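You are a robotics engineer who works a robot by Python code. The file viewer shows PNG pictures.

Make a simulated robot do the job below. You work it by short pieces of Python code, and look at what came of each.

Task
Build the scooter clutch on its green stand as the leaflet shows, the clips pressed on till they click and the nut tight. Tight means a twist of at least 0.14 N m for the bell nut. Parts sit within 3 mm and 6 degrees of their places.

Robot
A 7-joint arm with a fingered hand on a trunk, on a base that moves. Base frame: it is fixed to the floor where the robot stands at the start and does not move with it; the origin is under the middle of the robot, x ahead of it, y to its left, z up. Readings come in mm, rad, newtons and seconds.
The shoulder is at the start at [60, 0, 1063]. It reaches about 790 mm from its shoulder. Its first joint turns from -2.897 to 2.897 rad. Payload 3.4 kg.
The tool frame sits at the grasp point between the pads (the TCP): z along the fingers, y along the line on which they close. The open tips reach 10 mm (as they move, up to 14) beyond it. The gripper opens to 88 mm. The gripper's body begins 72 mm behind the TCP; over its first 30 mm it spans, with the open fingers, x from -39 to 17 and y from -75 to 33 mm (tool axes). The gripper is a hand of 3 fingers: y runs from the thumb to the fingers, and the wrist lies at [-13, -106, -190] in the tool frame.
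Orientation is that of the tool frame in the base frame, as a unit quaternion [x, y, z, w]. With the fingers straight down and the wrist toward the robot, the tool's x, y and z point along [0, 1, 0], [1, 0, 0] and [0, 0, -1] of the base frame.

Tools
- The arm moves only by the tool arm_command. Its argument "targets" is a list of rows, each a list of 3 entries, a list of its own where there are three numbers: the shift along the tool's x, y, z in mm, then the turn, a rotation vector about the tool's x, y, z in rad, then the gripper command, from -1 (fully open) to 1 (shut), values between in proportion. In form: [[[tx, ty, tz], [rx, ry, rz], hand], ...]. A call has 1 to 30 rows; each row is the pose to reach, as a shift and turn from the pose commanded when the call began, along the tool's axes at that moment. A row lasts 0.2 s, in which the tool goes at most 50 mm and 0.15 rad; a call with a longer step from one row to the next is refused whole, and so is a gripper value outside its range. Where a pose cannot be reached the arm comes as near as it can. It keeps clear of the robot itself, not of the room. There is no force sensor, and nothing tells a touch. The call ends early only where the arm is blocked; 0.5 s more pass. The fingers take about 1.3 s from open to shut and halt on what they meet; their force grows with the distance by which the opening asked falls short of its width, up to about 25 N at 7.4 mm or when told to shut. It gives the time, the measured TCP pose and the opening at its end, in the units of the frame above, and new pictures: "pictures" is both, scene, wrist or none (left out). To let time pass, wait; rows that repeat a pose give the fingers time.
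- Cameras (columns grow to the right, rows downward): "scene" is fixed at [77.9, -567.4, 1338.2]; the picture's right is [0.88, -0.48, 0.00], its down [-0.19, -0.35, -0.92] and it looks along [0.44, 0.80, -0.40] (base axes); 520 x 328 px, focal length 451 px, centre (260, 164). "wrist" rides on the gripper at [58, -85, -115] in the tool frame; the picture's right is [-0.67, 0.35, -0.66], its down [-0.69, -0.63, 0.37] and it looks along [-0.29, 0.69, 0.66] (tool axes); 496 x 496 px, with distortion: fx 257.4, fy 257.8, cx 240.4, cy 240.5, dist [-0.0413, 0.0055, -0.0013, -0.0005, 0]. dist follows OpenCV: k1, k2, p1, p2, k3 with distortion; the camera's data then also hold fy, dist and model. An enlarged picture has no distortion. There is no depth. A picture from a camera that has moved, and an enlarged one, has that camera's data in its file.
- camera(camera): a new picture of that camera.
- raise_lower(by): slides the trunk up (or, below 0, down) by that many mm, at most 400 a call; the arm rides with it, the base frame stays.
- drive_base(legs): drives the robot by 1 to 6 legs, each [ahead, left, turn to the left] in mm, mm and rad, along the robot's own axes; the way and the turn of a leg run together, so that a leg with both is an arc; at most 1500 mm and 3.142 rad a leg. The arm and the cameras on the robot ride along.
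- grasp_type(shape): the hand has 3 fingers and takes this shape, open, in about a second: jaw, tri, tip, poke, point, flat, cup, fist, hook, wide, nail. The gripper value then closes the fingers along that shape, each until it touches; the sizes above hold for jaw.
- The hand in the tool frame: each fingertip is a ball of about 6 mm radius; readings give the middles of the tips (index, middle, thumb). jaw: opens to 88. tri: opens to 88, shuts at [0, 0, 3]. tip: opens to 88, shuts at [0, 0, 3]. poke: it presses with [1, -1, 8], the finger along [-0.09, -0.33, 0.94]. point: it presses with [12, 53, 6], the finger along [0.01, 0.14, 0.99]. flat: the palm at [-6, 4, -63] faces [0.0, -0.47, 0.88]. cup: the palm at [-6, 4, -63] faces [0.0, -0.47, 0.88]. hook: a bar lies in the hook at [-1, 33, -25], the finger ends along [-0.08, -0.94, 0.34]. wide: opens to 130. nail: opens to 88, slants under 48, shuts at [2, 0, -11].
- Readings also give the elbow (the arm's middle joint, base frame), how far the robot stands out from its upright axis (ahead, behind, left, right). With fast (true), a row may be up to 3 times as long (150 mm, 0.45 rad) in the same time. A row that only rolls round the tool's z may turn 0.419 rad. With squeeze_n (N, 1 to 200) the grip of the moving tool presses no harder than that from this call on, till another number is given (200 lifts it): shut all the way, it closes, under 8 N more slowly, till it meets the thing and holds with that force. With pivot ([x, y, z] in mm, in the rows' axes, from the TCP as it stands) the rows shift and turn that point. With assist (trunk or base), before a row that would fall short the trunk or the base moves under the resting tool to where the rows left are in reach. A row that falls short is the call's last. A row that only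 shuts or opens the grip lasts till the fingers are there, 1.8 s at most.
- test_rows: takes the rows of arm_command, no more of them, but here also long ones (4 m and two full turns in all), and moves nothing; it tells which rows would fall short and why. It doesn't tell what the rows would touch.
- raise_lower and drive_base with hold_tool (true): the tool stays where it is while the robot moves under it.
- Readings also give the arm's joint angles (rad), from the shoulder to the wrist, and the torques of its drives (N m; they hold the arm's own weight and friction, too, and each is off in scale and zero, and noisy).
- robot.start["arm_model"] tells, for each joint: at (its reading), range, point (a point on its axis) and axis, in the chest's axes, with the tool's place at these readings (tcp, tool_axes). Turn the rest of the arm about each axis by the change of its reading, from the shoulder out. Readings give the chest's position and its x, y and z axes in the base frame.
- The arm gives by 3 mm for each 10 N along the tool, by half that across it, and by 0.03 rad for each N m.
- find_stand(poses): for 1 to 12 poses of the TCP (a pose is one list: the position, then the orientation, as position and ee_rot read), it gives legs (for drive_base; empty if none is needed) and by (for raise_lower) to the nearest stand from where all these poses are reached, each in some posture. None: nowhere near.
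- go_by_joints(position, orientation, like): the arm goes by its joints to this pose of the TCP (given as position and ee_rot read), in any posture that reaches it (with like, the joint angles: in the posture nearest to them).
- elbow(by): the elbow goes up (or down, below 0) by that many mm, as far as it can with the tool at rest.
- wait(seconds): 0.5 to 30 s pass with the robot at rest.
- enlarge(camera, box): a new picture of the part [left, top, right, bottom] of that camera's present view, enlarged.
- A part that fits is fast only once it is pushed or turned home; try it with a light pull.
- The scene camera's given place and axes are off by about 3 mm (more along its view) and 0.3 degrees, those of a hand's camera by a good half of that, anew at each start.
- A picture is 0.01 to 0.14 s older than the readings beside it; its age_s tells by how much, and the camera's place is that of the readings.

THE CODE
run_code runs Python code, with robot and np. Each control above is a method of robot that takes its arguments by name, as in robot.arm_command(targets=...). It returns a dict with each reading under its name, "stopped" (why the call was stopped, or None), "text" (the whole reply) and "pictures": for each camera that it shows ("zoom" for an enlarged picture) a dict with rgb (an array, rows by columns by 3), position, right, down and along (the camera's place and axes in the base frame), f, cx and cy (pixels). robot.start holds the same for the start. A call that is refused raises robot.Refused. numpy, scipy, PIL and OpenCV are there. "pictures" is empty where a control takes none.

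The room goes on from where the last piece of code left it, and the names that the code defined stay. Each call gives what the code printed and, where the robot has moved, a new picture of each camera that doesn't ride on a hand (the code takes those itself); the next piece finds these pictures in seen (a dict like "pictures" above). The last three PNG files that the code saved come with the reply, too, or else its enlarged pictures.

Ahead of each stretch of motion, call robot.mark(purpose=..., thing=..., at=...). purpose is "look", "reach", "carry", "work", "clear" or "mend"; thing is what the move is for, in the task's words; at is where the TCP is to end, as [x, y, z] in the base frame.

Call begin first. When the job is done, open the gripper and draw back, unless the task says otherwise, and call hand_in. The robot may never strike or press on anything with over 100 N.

Request:
begin()

```text
The code runs in /workdir/runs/start0.
clock: 0.0
position: [309.8, -141.0, 1160.6]
ee_rot: [0.707, 0.707, 0.001, 0.0]
finger_gap: 87.5
shape: jaw
fingertips: [[4.5, 49.3, 1.8], [-8.4, 50.2, 2.9], [0.0, -50.1, 0.4]]
joint angles: [-0.073, -0.656, -0.532, 2.053, -0.049, 1.077, -0.45]
joint torques: [0.07, 0.54, 2.13, -4.92, 0.18, -0.36, 0.06]
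elbow: [-72.9, -24.4, 1286.3]
trunk travel left (down, up): [-536.0, 54.0]
robot x, y, heading: [1.6, -1.0, -0.001]
stands out: [373.0, 245.0, 257.0, 236.0]
chest position: [-0.4, 0.6, 1062.1]
chest axes: [[1.0, 0.0, 0.0009], [0.0, 1.0, -0.0003], [-0.0009, 0.0003, 1.0]]
at 0 s; pictures: scene
```

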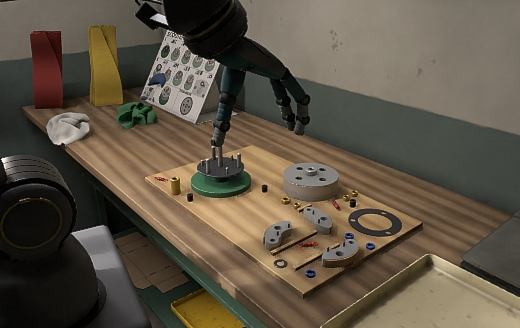

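```python
import numpy as np, cv2
from PIL import Image
print(robot.start.keys())
print(robot.start['text'])
print(robot.start['arm_model'])
def save(p,name,scale=1):
    im=Image.fromarray(p['rgb'])
    if scale!=1: im=im.resize((int(im.width*scale),int(im.height*scale)),Image.BICUBIC)
    im.save(name)
z=robot.enlarge(camera='scene',box=[135,25,235,130])
p=z['pictures']['zoom']; print(p['rgb'].shape,{k:v for k,v in p.items() if k!='rgb'}); save(p,'leaf.png')
z=robot.enlarge(camera='scene',box=[135,130,435,305]);p=z['pictures']['zoom']; print(p['rgb'].shape);save(p,'board.png')
w=robot.camera(camera='wrist')['pictures']['wrist'];save(w,'w.png',2);print({k:v for k,v in w.items() if k!='rgb'})
```

```text
dict_keys(['stopped', 'text', 'clock', 'position', 'ee_rot', 'finger_gap', 'shape', 'fingertips', 'joint angles', 'joint torques', 'elbow', 'trunk travel left (down, up)', 'robot x, y, heading', 'stands out', 'chest position', 'chest axes', 'pictures', 'arm_model'])
clock: 0.0
position: [309.8, -141.0, 1160.6]
ee_rot: [0.707, 0.707, 0.001, 0.0]
finger_gap: 87.5
shape: jaw
fingertips: [[4.5, 49.3, 1.8], [-8.4, 50.2, 2.9], [0.0, -50.1, 0.4]]
joint angles: [-0.073, -0.656, -0.532, 2.053, -0.049, 1.077, -0.45]
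joint torques: [0.07, 0.54, 2.13, -4.92, 0.18, -0.36, 0.06]
elbow: [-72.9, -24.4, 1286.3]
trunk travel left (down, up): [-536.0, 54.0]
robot x, y, heading: [1.6, -1.0, -0.001]
stands out: [373.0, 245.0, 257.0, 236.0]
chest position: [-0.4, 0.6, 1062.1]
chest axes: [[1.0, 0.0, 0.0009], [0.0, 1.0, -0.0003], [-0.0009, 0.0003, 1.0]]
{'at': [-0.07348, -0.65607, -0.53215, 2.05286, -0.04974, 1.07687, -0.45047], 'range': [[-2.86234, 2.86234], [-1.46608, 2.05949], [-2.56563, 2.56563], [0.03491, 2.56563], [-2.86234, 2.86234], [-2.00713, 2.00713], [-3.00197, 3.00197]], 'point': [[60.8, -0.3, -153.2], [61.0, -0.3, 0.3], [13.5, -3.9, 62.2], [-72.6, -27.7, 224.8], [11.7, -74.4, 266.8], [205.7, -155.3, 287.4], [247.8, -155.3, 231.5]], 'axis': [[-0.0009, 0.0003, -1.0], [-0.0734, 0.9973, 0.0004], [-0.6076, -0.045, 0.793], [0.338, 0.8888, 0.3094], [0.9185, -0.3832, 0.0974], [0.3478, 0.9002, 0.2621], [0.6011, 0.0005, -0.7992]], 'slides': [False, False, False, False, False, False, False], 'tcp': [311.4, -142.5, 97.5], 'tool_axes': [[-0.0003, 1.0, 0.0004], [1.0, 0.0003, -0.0009], [-0.0009, 0.0004, -1.0]]}
(328, 520, 3) {'position': array([  77.9, -567.4, 1338.2]), 'right': array([ 0.8767, -0.481 ,  0.    ]), 'down': array([-0.1927, -0.3512, -0.9162]), 'along': array([ 0.4407,  0.8033, -0.4006]), 'f': 1407.5, 'cx': 494.3, 'cy': 434.2, 'age_s': 0.051}
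(328, 520, 3)
{'position': array([ 224.1,  -84. , 1275.5]), 'right': array([ 0.3486, -0.6698,  0.6555]), 'down': array([-0.629 , -0.6858, -0.366 ]), 'along': array([ 0.6948, -0.2848, -0.6604]), 'f': 257.4, 'cx': 240.4, 'cy': 240.5, 'fy': 257.8, 'dist': array([-0.0413,  0.0055, -0.0013, -0.0005,  0.    ]), 'model': 'radial', 'age_s': 0.022}
at 0 s; pictures: leaf.png, board.png, w.png
```

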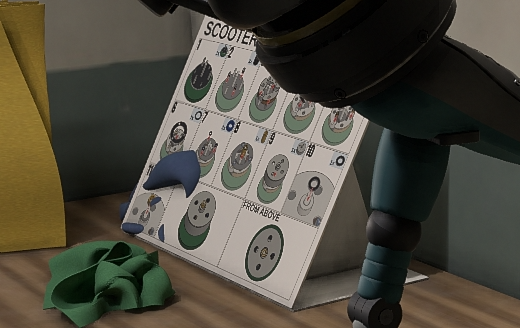

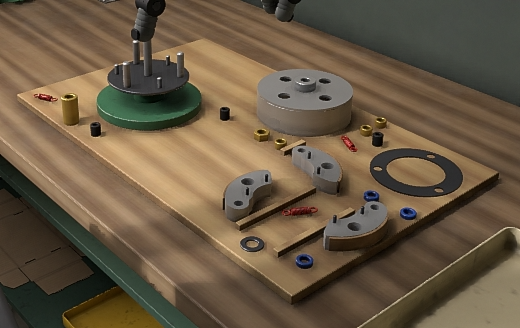

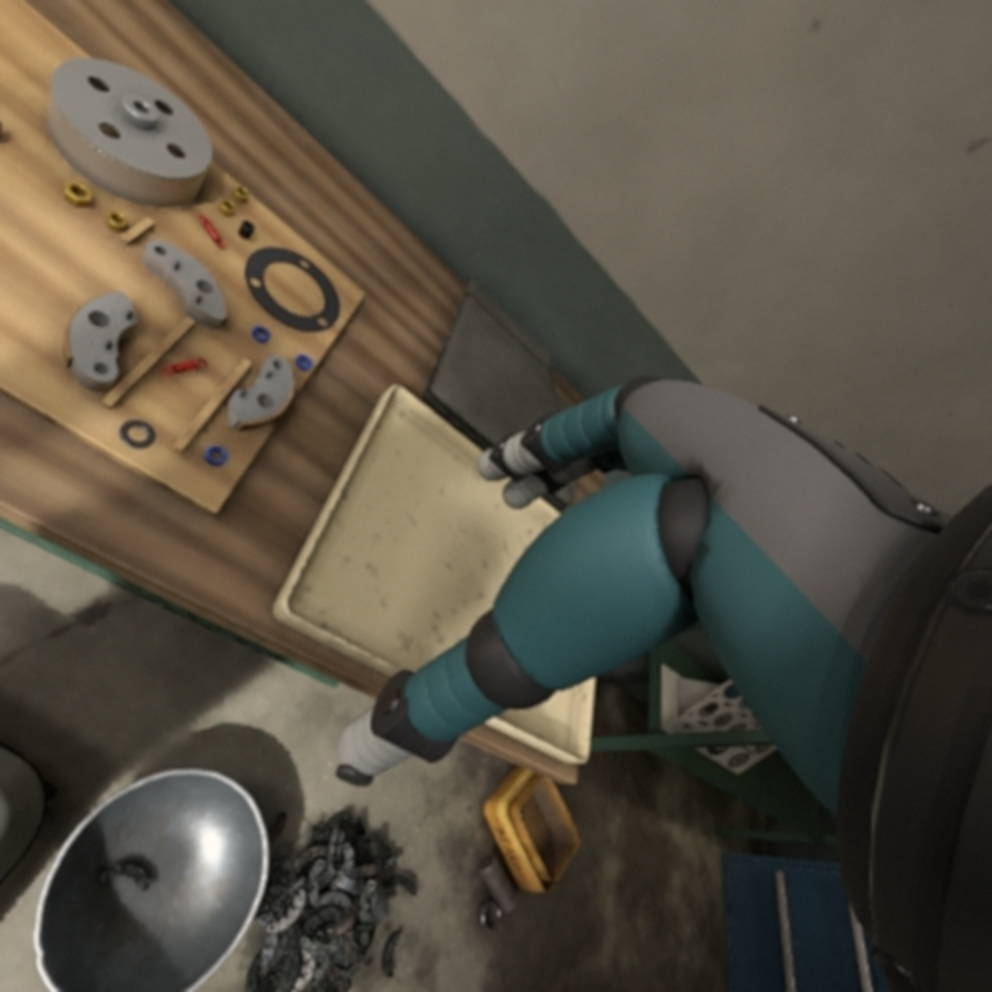

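```python
def zoom(cam,box,name=None,scale=2):
    p=robot.enlarge(camera=cam,box=list(box))['pictures']['zoom']
    if name: save(p,name,scale)
    return p
zoom('scene',[155,25,225,70],'a.png',2.5)
zoom('scene',[145,55,215,100],'b.png',2.5)
zoom('scene',[135,80,205,125],'c.png',2.5)
```

```text
at 0 s; pictures: a.png, b.png, c.png
```

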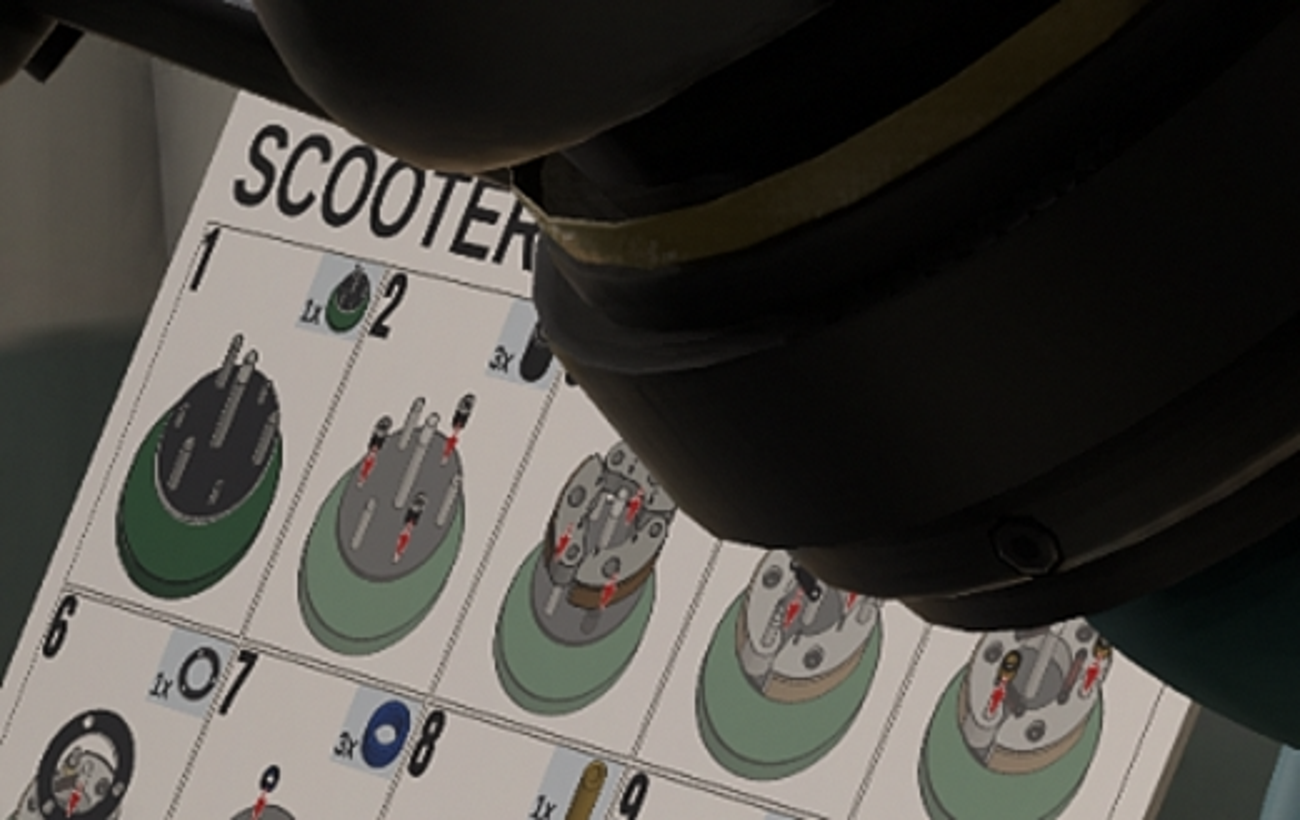

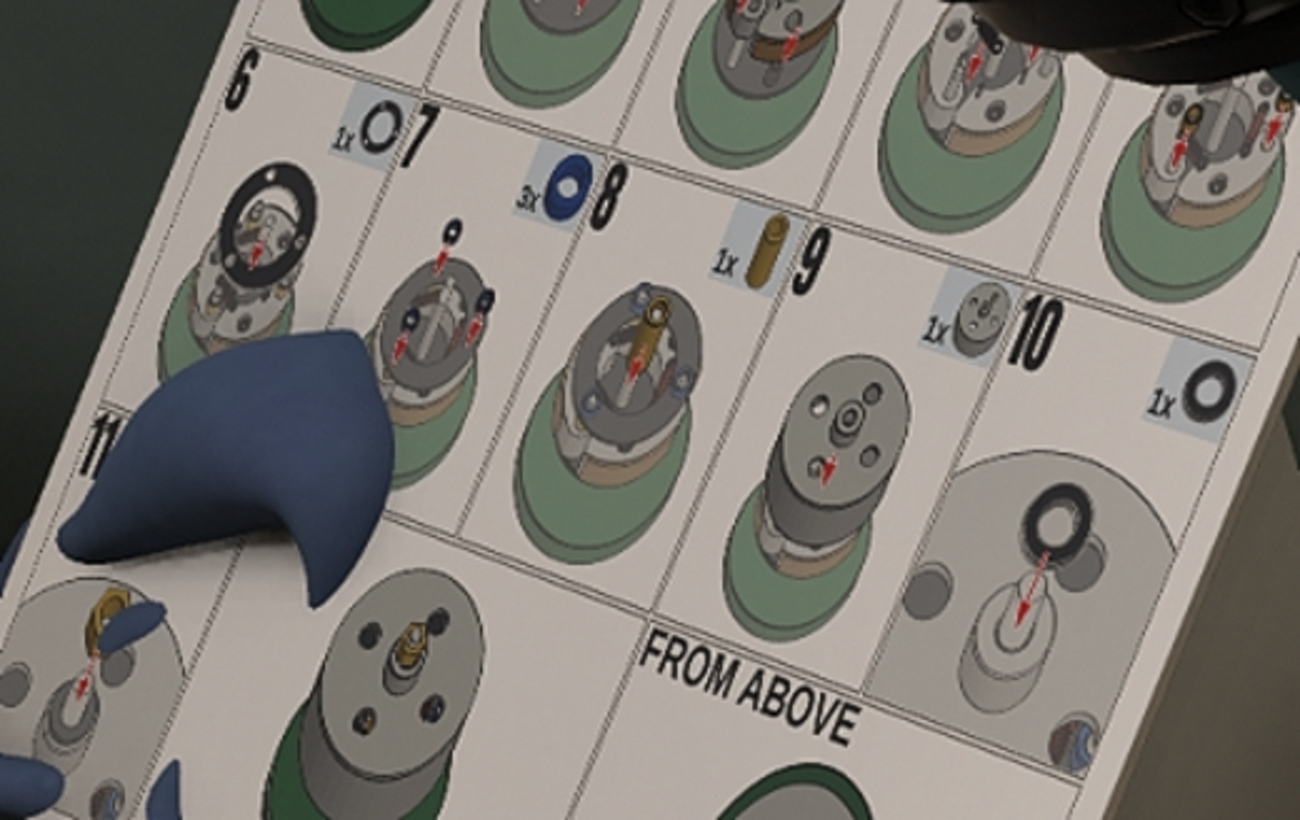

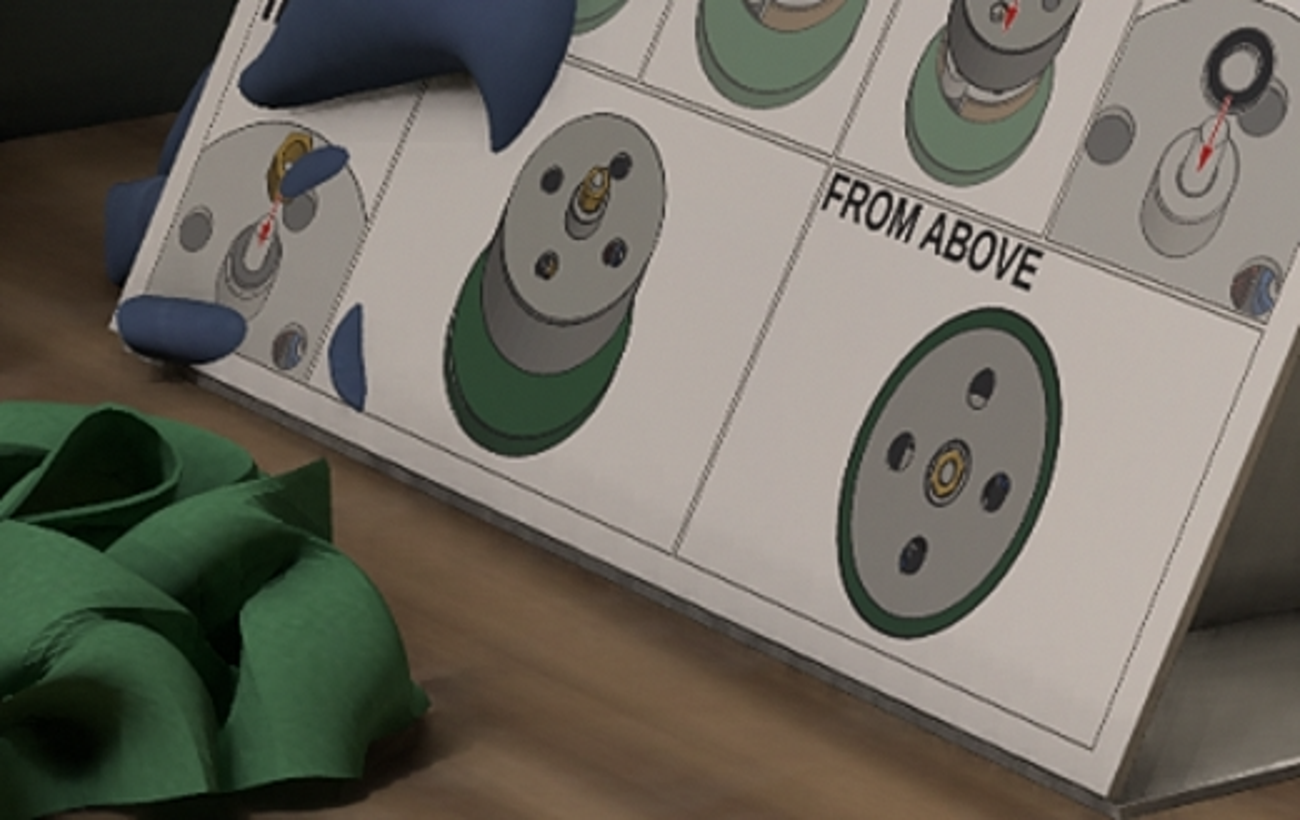

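```python
zoom('scene',[140,135,270,215],'a.png',2.5)
zoom('scene',[270,155,410,245],'b.png',2.5)
zoom('scene',[255,205,385,290],'c.png',2.5)
```

```text
at 0 s; pictures: a.png, b.png, c.png
```

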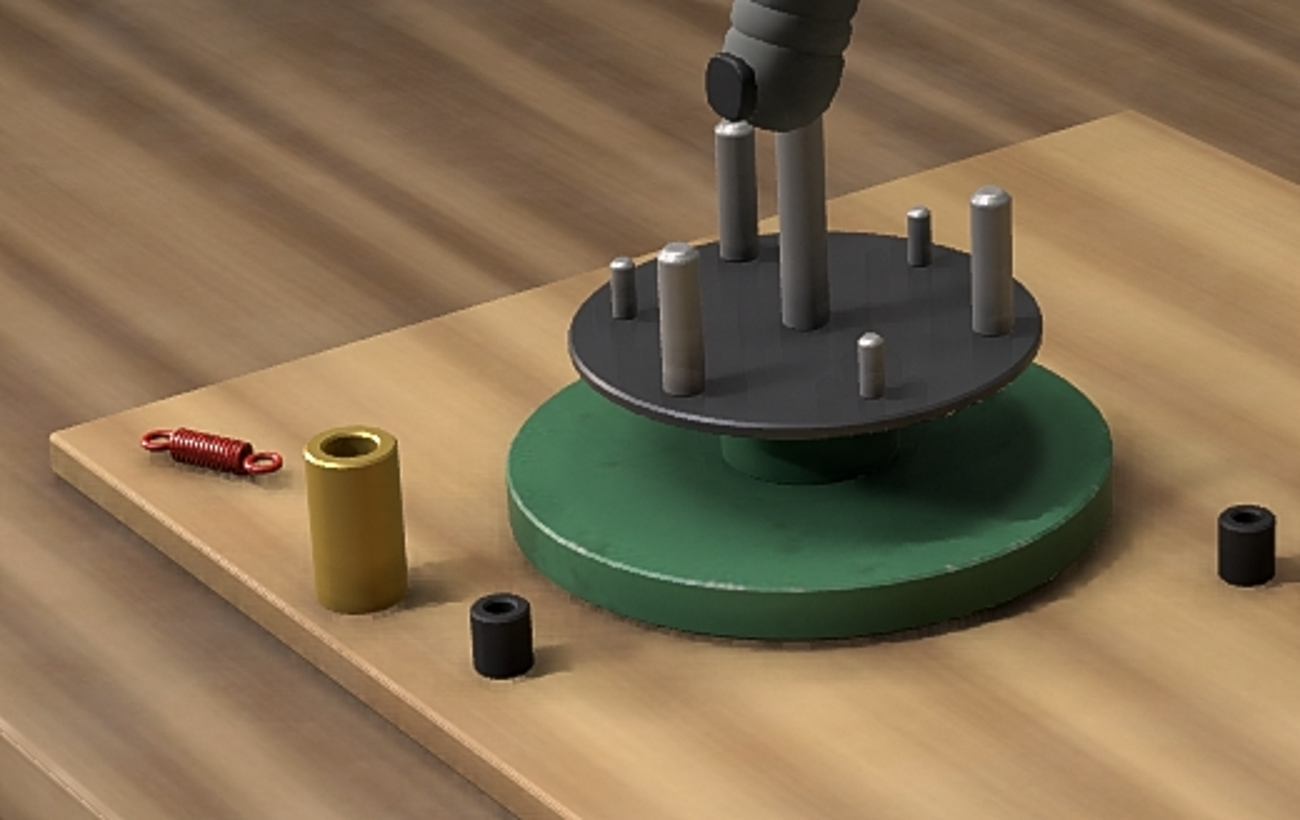

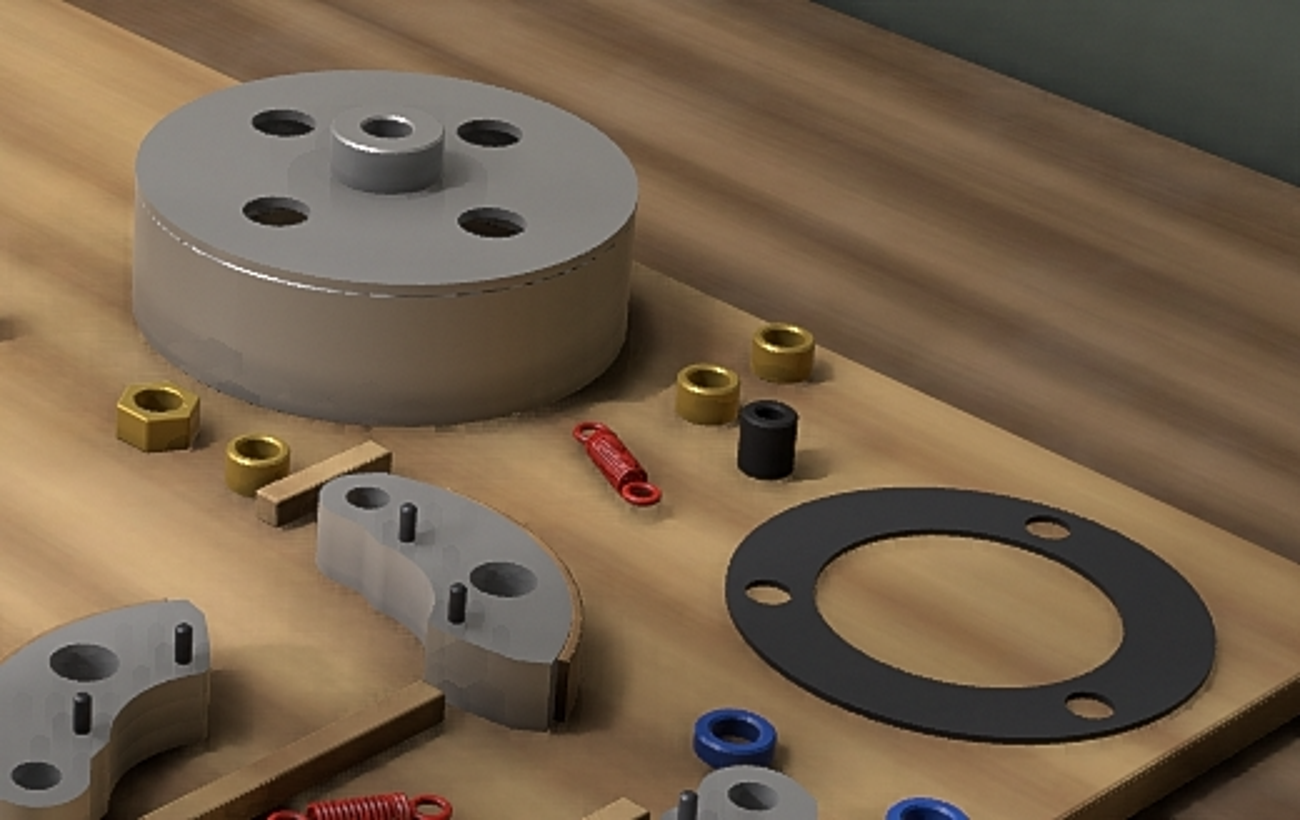

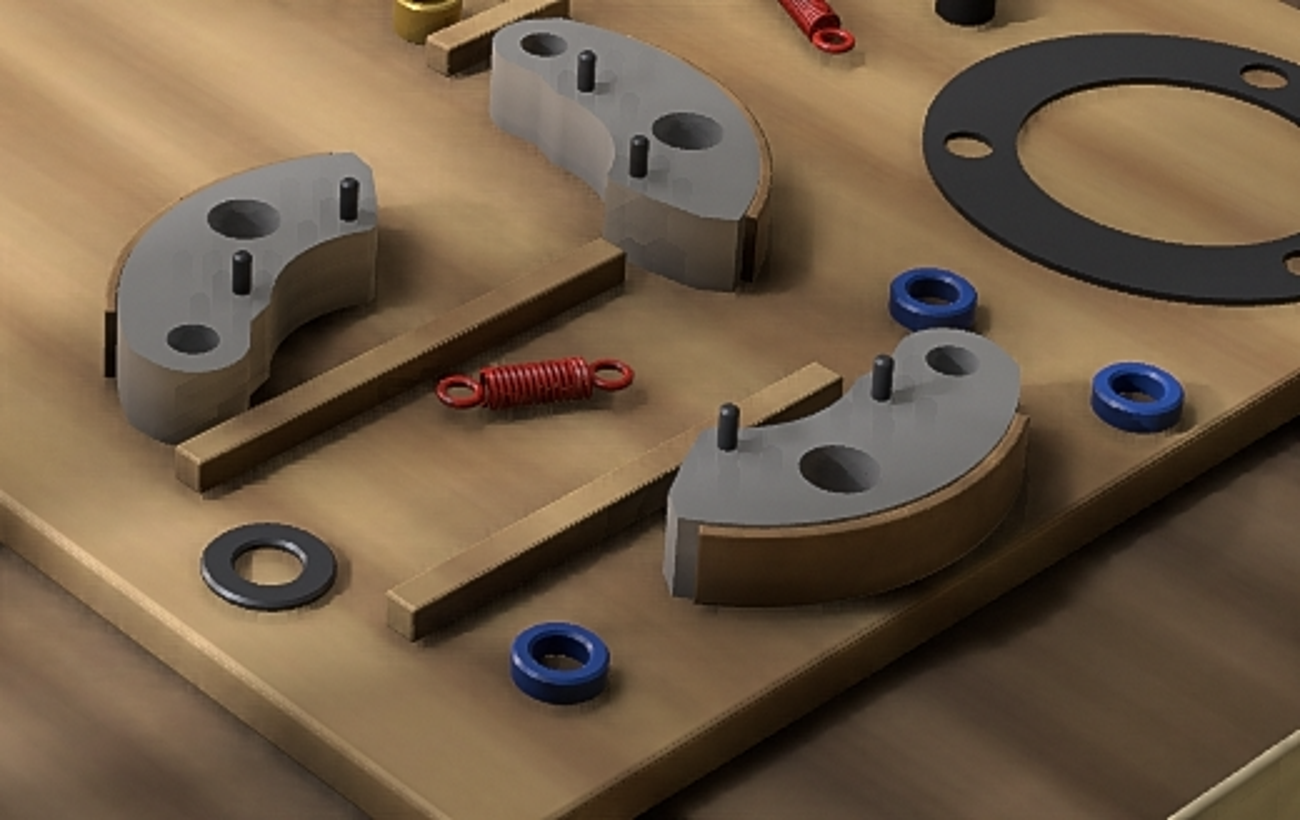

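```python
from scipy.spatial.transform import Rotation as Rot
from scipy.optimize import least_squares
np.set_printoptions(precision=2,suppress=True,linewidth=160)
def camR(p):
    M=np.array([p['right'],p['down'],p['along']],float)
    U,_,Vt=np.linalg.svd(M); return U@Vt
def ray(p,u,v):
    x=(u-p['cx'])/p['f']; y=(v-p['cy'])/p.get('fy',p['f'])
    if 'dist' in p and p['dist'] is not None:
        r=cv2.undistortPoints(np.array([[[x,y]]],float),np.eye(3),np.array(p['dist'],float))[0,0]; x,y=r
    d=camR(p).T@np.array([x,y,1.]); return np.array(p['position'],float),d/np.linalg.norm(d)
def onz(p,u,v,z):
    o,d=ray(p,u,v); return o+d*(z-o[2])/d[2]
def proj(p,X):
    X=np.asarray(X,float); c=(X-np.array(p['position']))@camR(p).T
    x=c[...,0]/c[...,2]; y=c[...,1]/c[...,2]
    if 'dist' in p and p['dist'] is not None:
        k1,k2,p1,p2,k3=p['dist']; r2=x*x+y*y; s=1+k1*r2+k2*r2*r2+k3*r2**3
        x,y=x*s+2*p1*x*y+p2*(r2+2*x*x), y*s+p1*(r2+2*y*y)+2*p2*x*y
    return np.stack([x*p['f']+p['cx'],y*p.get('fy',p['f'])+p['cy']],-1)
def tri(rays):
    A=np.zeros((3,3));b=np.zeros(3)
    for o,d in rays:
        P=np.eye(3)-np.outer(d,d);A+=P;b+=P@o
    X=np.linalg.solve(A,b)
    return X,[np.linalg.norm(np.cross(X-o,d)) for o,d in rays]
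S0=robot.camera(camera='scene')['pictures']['scene']
W0=w
wa=zoom('wrist',[10,20,130,140],'a.png',2)
wb=zoom('wrist',[20,130,150,260],'b.png',2)
wc=zoom('wrist',[80,80,190,190],'c.png',2)
print(wa['rgb'].shape,wa['f'],wa['cx'],wa['cy'])
```

```text
(496, 496, 3) 975.9 919.5 878.8
at 0 s; pictures: a.png, b.png, c.png
```

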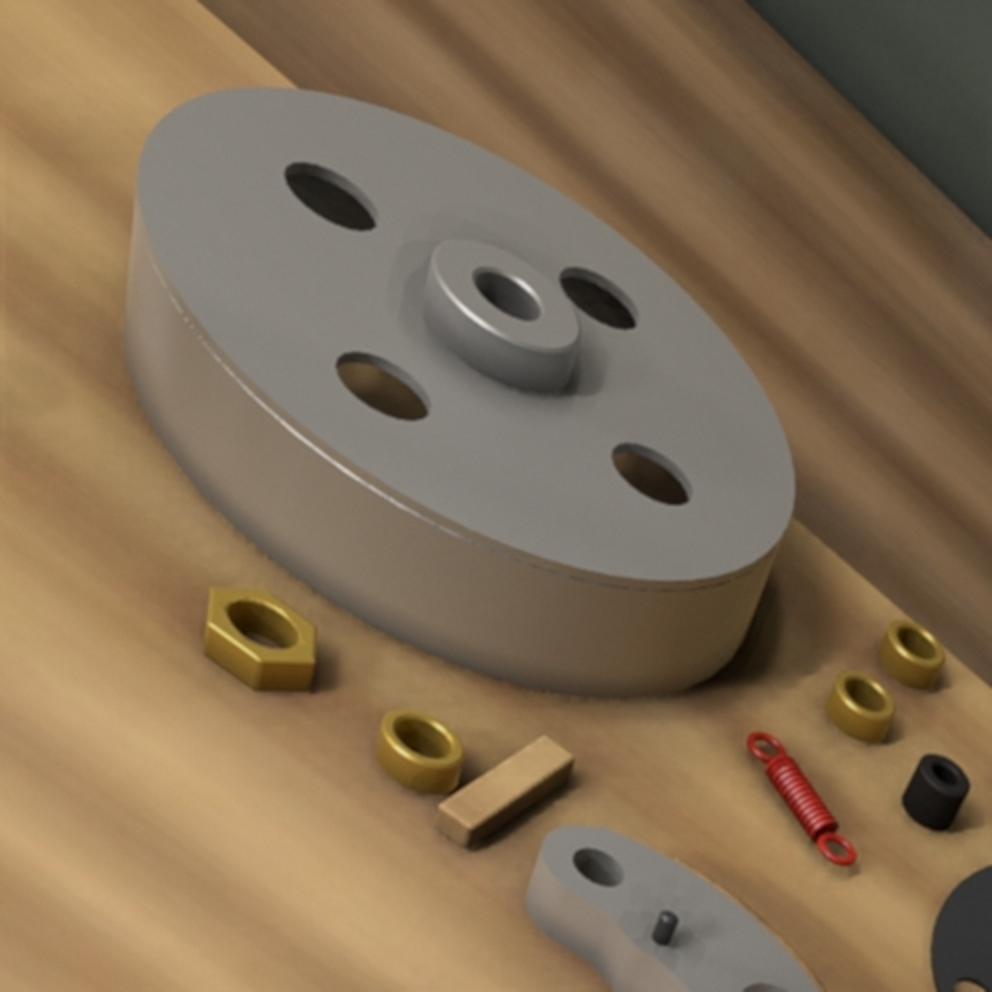

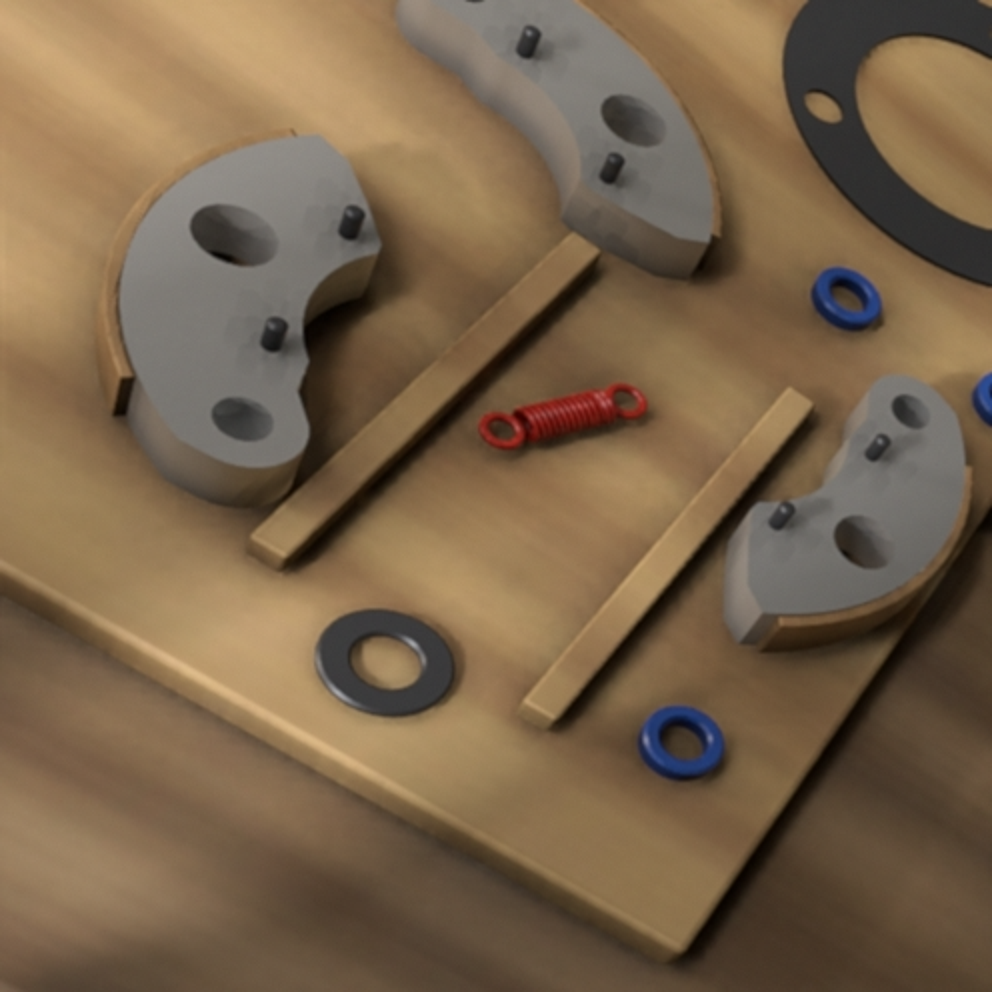

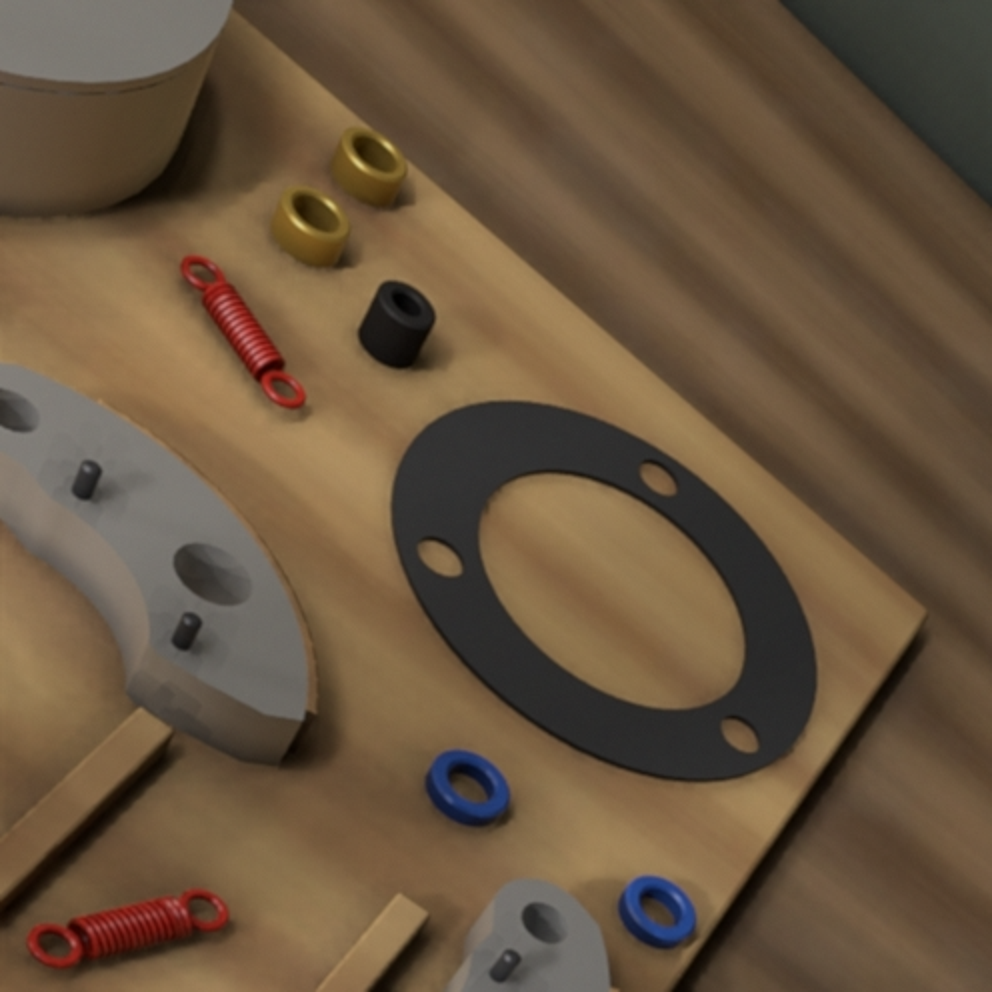

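```python
sa=zoom('scene',[140,135,270,215]);sb=zoom('scene',[270,155,410,245]);sc=zoom('scene',[255,205,385,290])
M={
'bellhub':(sb,386,126,wa,507,294),
'bellh1':(sb,283,123,wa,331,196),
'bellh2':(sb,490,133,wa,598,298),
'bellh3':(sb,276,211,wa,382,386),
'bellh4':(sb,491,222,wa,651,474),
'nut':(sb,158,399,wa,262,622),
'sp1':(sb,258,449,wa,423,738),
'sp2':(sb,709,377,wc,315,210),
'sp3':(sb,783,336,wc,374,150),
'damp3':(sb,769,411,wc,406,300),
'ringh1':(sb,768,592,wc,440,557),
'ringh2':(sb,1047,527,wc,658,478),
'ringh3':(sb,1090,705,wc,740,734),
'sprB1':(sb,590,432,wc,200,271),
'sprB2':(sb,641,492,wc,283,389),
'shB_piv':(sc,543,44,wa,598,867),
'shB_big':(sc,687,131,wb,633,120),
'shB_p1':(sc,587,55,wb,531,32),
'shB_p2':(sc,639,140,wb,615,159),
'shA_piv':(sc,193,339,wb,242,418),
'shA_big':(sc,243,219,wb,234,235),
'shA_p1':(sc,242,256,wb,276,324),
'shA_p2':(sc,349,182,wb,353,212),
'shC_piv':(sc,951,360,wb,910,411),
'shC_big':(sc,839,468,wb,862,542),
'shC_p1':(sc,883,359,wb,882,440),
'shC_p2':(sc,729,408,wb,787,508),
'sprC1':(sc,459,391,wb,502,430),
'sprC2':(sc,611,374,wb,626,400),
'washer':(sc,269,562,wb,386,660),
'clip1':(sc,560,651,wb,684,738),
'clip2':(sc,933,288,wb,849,293),
'clip3':(sc,1137,385,wc,661,907),
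}
P0={}
for k,(a,u,v,b,u2,v2) in M.items():
    X,e=tri([ray(a,u/2.5,v/2.5),ray(b,u2/2,v2/2)]);P0[k]=X;print(k,X,np.round(e,2))
```

```text
bellhub [649.98 228.66 897.67] [3.3 3.3]
bellh1 [643.13 266.07 885.45] [3.21 3.21]
bellh2 [689.62 236.45 883.68] [3.56 3.56]
bellh3 [611.99 222.05 884.95] [3.15 3.15]
bellh4 [657.58 191.63 883.85] [3.23 3.23]
nut [563.1  198.78 854.54] [2.7 2.7]
sp1 [571.47 166.06 853.8 ] [2.77 2.77]
sp2 [693.25 144.63 851.92] [3.2 3.2]
sp3 [724.41 153.26 851.95] [3.14 3.14]
damp3 [688.1  115.43 857.37] [3.03 3.03]
ringh1 [648.49  65.95 843.23] [2.96 2.96]
ringh2 [727.15  57.68 842.77] [3.12 3.12]
ringh3 [681.43  -5.5  841.84] [2.91 2.91]
sprB1 [655.06 142.97 847.22] [2.97 2.97]
sprB2 [647.2  112.55 847.23] [3.04 3.04]
shB_piv [573.61 122.99 861.09] [2.69 2.69]
shB_big [580.71  78.75 859.68] [2.65 2.65]
shB_p1 [571.17 103.44 868.5 ] [2.9 2.9]
shB_p2 [560.75  69.36 867.98] [2.76 2.76]
shA_piv [447.6   60.44 860.33] [2.15 2.15]
shA_big [478.36  92.82 861.13] [2.24 2.24]
shA_p1 [464.55  70.44 868.69] [2.32 2.32]
shA_p2 [497.91  83.64 868.87] [2.57 2.57]
shC_piv [575.45 -16.09 858.42] [2.46 2.46]
shC_big [533.63 -34.14 858.11] [2.59 2.59]
shC_p1 [555.36 -18.97 866.62] [2.64 2.64]
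shC_p2 [519.16 -18.33 867.03] [2.45 2.45]
sprC1 [494.88  36.04 847.03] [2.2 2.2]
sprC2 [525.4   27.32 846.07] [2.46 2.46]
washer [434.86   9.73 843.96] [2.13 2.13]
clip1 [465.61 -41.65 846.27] [2.13 2.13]
clip2 [600.71  19.52 847.06] [2.78 2.78]
clip3 [614.58 -27.25 846.29] [2.68 2.68]
at 0 s; pictures: 015_zoom.png, 016_zoom.png, 017_zoom.png
```

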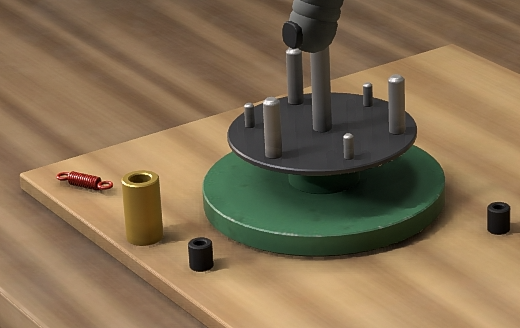

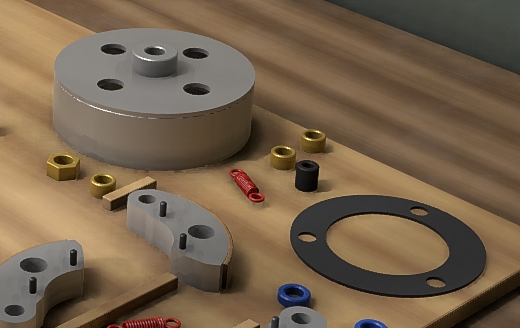

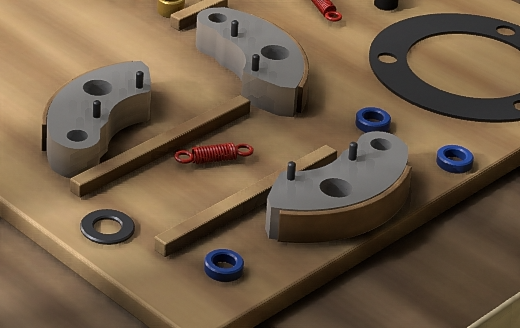

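```python
print(robot.start['position'],robot.start['ee_rot'],robot.start['fingertips'])
src='''
import numpy as np, cv2
from scipy.spatial.transform import Rotation as Rot
from scipy.optimize import least_squares
from scipy.sparse import lil_matrix
'''
VIEWS={}  # id -> dict(kind,R,pos)
OBS=[]    # (view,name,dir in camera frame,sigma rad)
def addview(vid,p,kind):
    VIEWS[vid]=dict(kind=kind,R=camR(p),pos=np.array(p['position'],float))
def addobs(vid,name,p,u,v,sig_mm=0.25,dist=None):
    o,d=ray(p,u,v); dc=VIEWS[vid]['R']@d
    global OBS
    OBS=[x for x in OBS if not(x[0]==vid and x[1]==name)]
    OBS.append((vid,name,dc,sig_mm))
addview('S',sb,'scene');addview('W0',wa,'wrist')
for k,(a,u,v,b,u2,v2) in M.items():
    addobs('S',k,a,u/2.5,v/2.5,0.3);addobs('W0',k,b,u2/2,v2/2,0.4)
CAL=dict(scene=np.zeros(6),wrist=np.zeros(6),view={})
PT=dict(P0)
SAMEZ=[['bellh1','bellh2','bellh3','bellh4'],['sp1','sp2','sp3'],['ringh1','ringh2','ringh3'],['clip1','clip2','clip3'],
 ['shA_piv','shA_big','shB_piv','shB_big','shC_piv','shC_big'],['shA_p1','shA_p2','shB_p1','shB_p2','shC_p1','shC_p2']]
def corr(R,pos,d):
    # d: rotvec(mrad), trans(mm) in camera frame
    return Rot.from_rotvec(d[:3]*1e-3).as_matrix().T@R, pos+R.T@d[3:]
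def vpose(vid,cal=None):
    cal=cal or CAL; V=VIEWS[vid]
    R,pos=corr(V['R'],V['pos'],cal[V['kind']])
    if vid in cal['view']: R,pos=corr(R,pos,cal['view'][vid])
    return R,pos
VSIG=np.array([1.0,1.0,1.0,.35,.35,.35])
def BA(verbose=True):
    names=sorted({o[1] for o in OBS}); wv=[v for v in VIEWS if VIEWS[v]['kind']=='wrist' and any(o[0]==v for o in OBS)]
    for n in names:
        if n not in PT:
            rs=[]
            for o in OBS:
                if o[1]==n:
                    R,pos=vpose(o[0]); rs.append((pos,R.T@o[2]))
            PT[n]=tri(rs)[0] if len(rs)>1 else rs[0][0]+rs[0][1]*(860-rs[0][0][2])/rs[0][1][2]
    ni={n:i for i,n in enumerate(names)}
    x0=np.concatenate([CAL['scene'],CAL['wrist']]+[CAL['view'].get(v,np.zeros(6)) for v in wv]+[PT[n] for n in names])
    nv=12+6*len(wv)
    by={v:([ni[o[1]] for o in OBS if o[0]==v],np.array([o[2] for o in OBS if o[0]==v]),np.array([o[3] for o in OBS if o[0]==v])) for v in ['S']+wv}
    def unpack(x): return dict(scene=x[:6],wrist=x[6:12],view={v:x[12+6*i:18+6*i] for i,v in enumerate(wv)}),x[nv:].reshape(-1,3)
    def f(x,rep=False):
        cal,X=unpack(x); r=[cal['scene']/np.array([4,4,4,2.5,2.5,4]),cal['wrist']/np.array([2.5,2.5,2.5,1.5,1.5,2.2])]
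        r+=[cal['view'][v]/VSIG for v in wv]
        for v,(idx,D,sg) in by.items():
            R,pos=vpose(v,cal); c=(X[idx]-pos)@R.T; e=np.cross(c,D)
            r.append((e/sg[:,None]).ravel())
            if rep:
                en=np.linalg.norm(e,axis=1); print(v,len(idx),'rms %.2f'%np.sqrt((en**2).mean()),[(names[i],round(a,2)) for i,a in zip(idx,en) if a>0.45])
        for g in SAMEZ:
            ii=[ni[n] for n in g if n in ni]
            if len(ii)>1: r.append((X[ii,2]-X[ii,2].mean())/0.1)
        r.append((X[:,2]-860)/200)
        return np.concatenate(r)
    s=least_squares(f,x0,loss='soft_l1',f_scale=2.5)
    cal,X=unpack(s.x); CAL.update(cal)
    for n in names: PT[n]=X[ni[n]].copy()
    if verbose:
        f(s.x,True); print('scene',cal['scene'],'wrist',cal['wrist'])
        for v in wv: print(v,cal['view'][v])
        C=np.linalg.inv(s.jac.T@s.jac); print('sd',np.sqrt(np.diag(C))[:12],np.sqrt(np.diag(C))[nv:nv+3])
def cal(p,kind,vid=None):
    q=dict(p); R,pos=corr(camR(p),np.array(p['position'],float),CAL[kind])
    if vid in CAL['view']: R,pos=corr(R,pos,CAL['view'][vid])
    q['right'],q['down'],q['along']=R; q['position']=pos; return q
BA()
for k in M: print(k,PT[k])
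```

```text
[309.8, -141.0, 1160.6] [0.707, 0.707, 0.001, 0.0] [[4.5, 49.3, 1.8], [-8.4, 50.2, 2.9], [0.0, -50.1, 0.4]]
S 33 rms 0.08 []
W0 33 rms 0.13 []
scene [-5.7  -0.09 -0.64 -1.29  1.15  0.47] wrist [ 0.33 -0.74 -0.05  0.52 -0.35  0.16]
W0 [ 0.05 -0.12 -0.01  0.03 -0.02  0.  ]
sd [1.98 2.36 1.96 1.91 2.02 3.78 2.33 2.21 2.03 1.44 1.46 1.87] [4.81 4.85 4.07]
bellhub [656.66 235.99 887.97]
bellh1 [650.84 275.34 874.39]
bellh2 [696.15 243.12 874.39]
bellh3 [618.78 230.02 874.39]
bellh4 [663.88 197.9  874.4 ]
nut [569.3  206.6  843.15]
sp1 [577.18 172.55 843.21]
sp2 [698.77 149.11 843.21]
sp3 [730.19 157.84 843.21]
damp3 [693.2  119.29 849.08]
ringh1 [653.05  69.07 835.04]
ringh2 [731.94  60.43 835.05]
ringh3 [685.02  -3.91 835.04]
sprB1 [660.63 147.85 837.95]
sprB2 [652.31 116.68 838.44]
shB_piv [578.82 128.24 851.3 ]
shB_big [584.84  82.27 851.29]
shB_p1 [575.73 107.72 859.68]
shB_p2 [564.76  72.8  859.68]
shA_piv [450.56  64.09 851.29]
shA_big [482.23  97.59 851.3 ]
shA_p1 [467.83  74.33 859.68]
shA_p2 [501.8   87.9  859.68]
shC_piv [578.57 -14.37 851.29]
shC_big [536.25 -32.8  851.29]
shC_p1 [558.3  -17.34 859.68]
shC_p2 [522.04 -16.49 859.68]
sprC1 [498.07  39.02 838.41]
sprC2 [528.76  30.   837.8 ]
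washer [437.27  12.21 835.47]
clip1 [467.62 -40.43 839.18]
clip2 [604.6   21.95 839.2 ]
clip3 [617.97 -25.68 839.2 ]
at 0 s; pictures: none, as the robot has not moved
```

```python
def ortho(p,cx,cy,z,half,res=0.2,halfy=None):
    # picture: up = +x, left = +y
    halfy=halfy or half
    nx=int(2*half/res);ny=int(2*halfy/res)
    xs=cx+half-(np.arange(nx)+.5)*res; ys=cy+halfy-(np.arange(ny)+.5)*res
    X=np.stack([np.repeat(xs[:,None],ny,1),np.repeat(ys[None],nx,0),np.full((nx,ny),z)],-1)
    uv=proj(p,X).astype(np.float32)-0.5
    return cv2.remap(p['rgb'],uv[...,0],uv[...,1],cv2.INTER_CUBIC)
sa_c=cal(sa,'scene')
ZB=833.5
def vert(p,top,base,zb,s=2.5):
    B=onz(p,base[0]/s,base[1]/s,zb); o,d=ray(p,top[0]/s,top[1]/s)
    t=((B-o)[:2]@d[:2])/(d[:2]@d[:2]); return B,(o+t*d)
print('damp1',vert(sa_c,(500,605),(503,666),ZB))
print('damp2',vert(sa_c,(1247,515),(1246,574),ZB))
print('sleeve',vert(sa_c,(350,446),(361,592),ZB))
print('spring',onz(sa_c,158/2.5,440/2.5,ZB+4),onz(sa_c,263/2.5,462/2.5,ZB+4))
# green base: front bottom edge and top edge
fb,ft=vert(sa_c,(812,590),(813,638),ZB);print(fb,ft)
l=onz(sa_c,506/2.5,467/2.5,ft[2]);r=onz(sa_c,1113/2.5,455/2.5,ft[2]);print(l,r,(l+r)/2,np.linalg.norm(l-r))
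C=(l+r)/2
o,d=ray(sa_c,805/2.5,322/2.5);t=((C-o)[:2]@d[:2])/(d[:2]@d[:2]);C2=o+t*d;print('plate',C2)
for n,t_,b_ in [('A',(678,251),(684,386)),('B',(990,194),(992,327)),('C',(734,127),(738,255)),('a',(870,339),(871,393)),('b',(918,212),(919,261)),('c',(622,262),(623,314))]:
    B,T=vert(sa_c,t_,b_,C2[2]); print(n,B,T,np.linalg.norm((B-C2)[:2]),np.degrees(np.arctan2(*(B-C2)[1::-1])))
sbig=cal(zoom('scene',[135,130,435,305]),'scene')
Image.fromarray(ortho(sbig,570,190,ZB,220,0.6,320)).save('a.png')
```

```text
damp1 (array([378.8 , 321.05, 833.5 ]), array([379.08, 320.95, 849.49]))
damp2 (array([553.19, 278.57, 833.5 ]), array([553.33, 278.49, 849.47]))
sleeve (array([362.08, 372.39, 833.5 ]), array([362.38, 372.3 , 872.4 ]))
spring [342.02 469.73 837.5 ] [361.5  444.49 837.5 ]
[447.74 299.   833.5 ] [447.93 298.92 846.22]
[408.43 395.24 846.22] [543.49 329.14 846.22] [475.96 362.19 846.22] 150.36102246371397
plate [475.95 362.19 884.07]
A [435.55 342.07 884.07] [435.73 342.   918.96] 45.13839515512907 -153.52723239257594
B [514.82 337.55 884.07] [514.96 337.48 919.26] 46.021412259361924 -32.37209386192544
C [478.04 408.2  884.07] [478.44 408.03 918.94] 46.05353377785431 87.40364226025909
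a [472.85 317.22 884.07] [473.01 317.15 898.1 ] 45.081126814140845 -93.94721559543335
b [516.63 382.75 884.07] [516.7  382.72 897.5 ] 45.575823778085876 26.818745276563163
c [438.65 388.04 884.07] [439.09 387.88 897.98] 45.38275567444205 145.27310009295368
at 0 s; pictures: a.png
```

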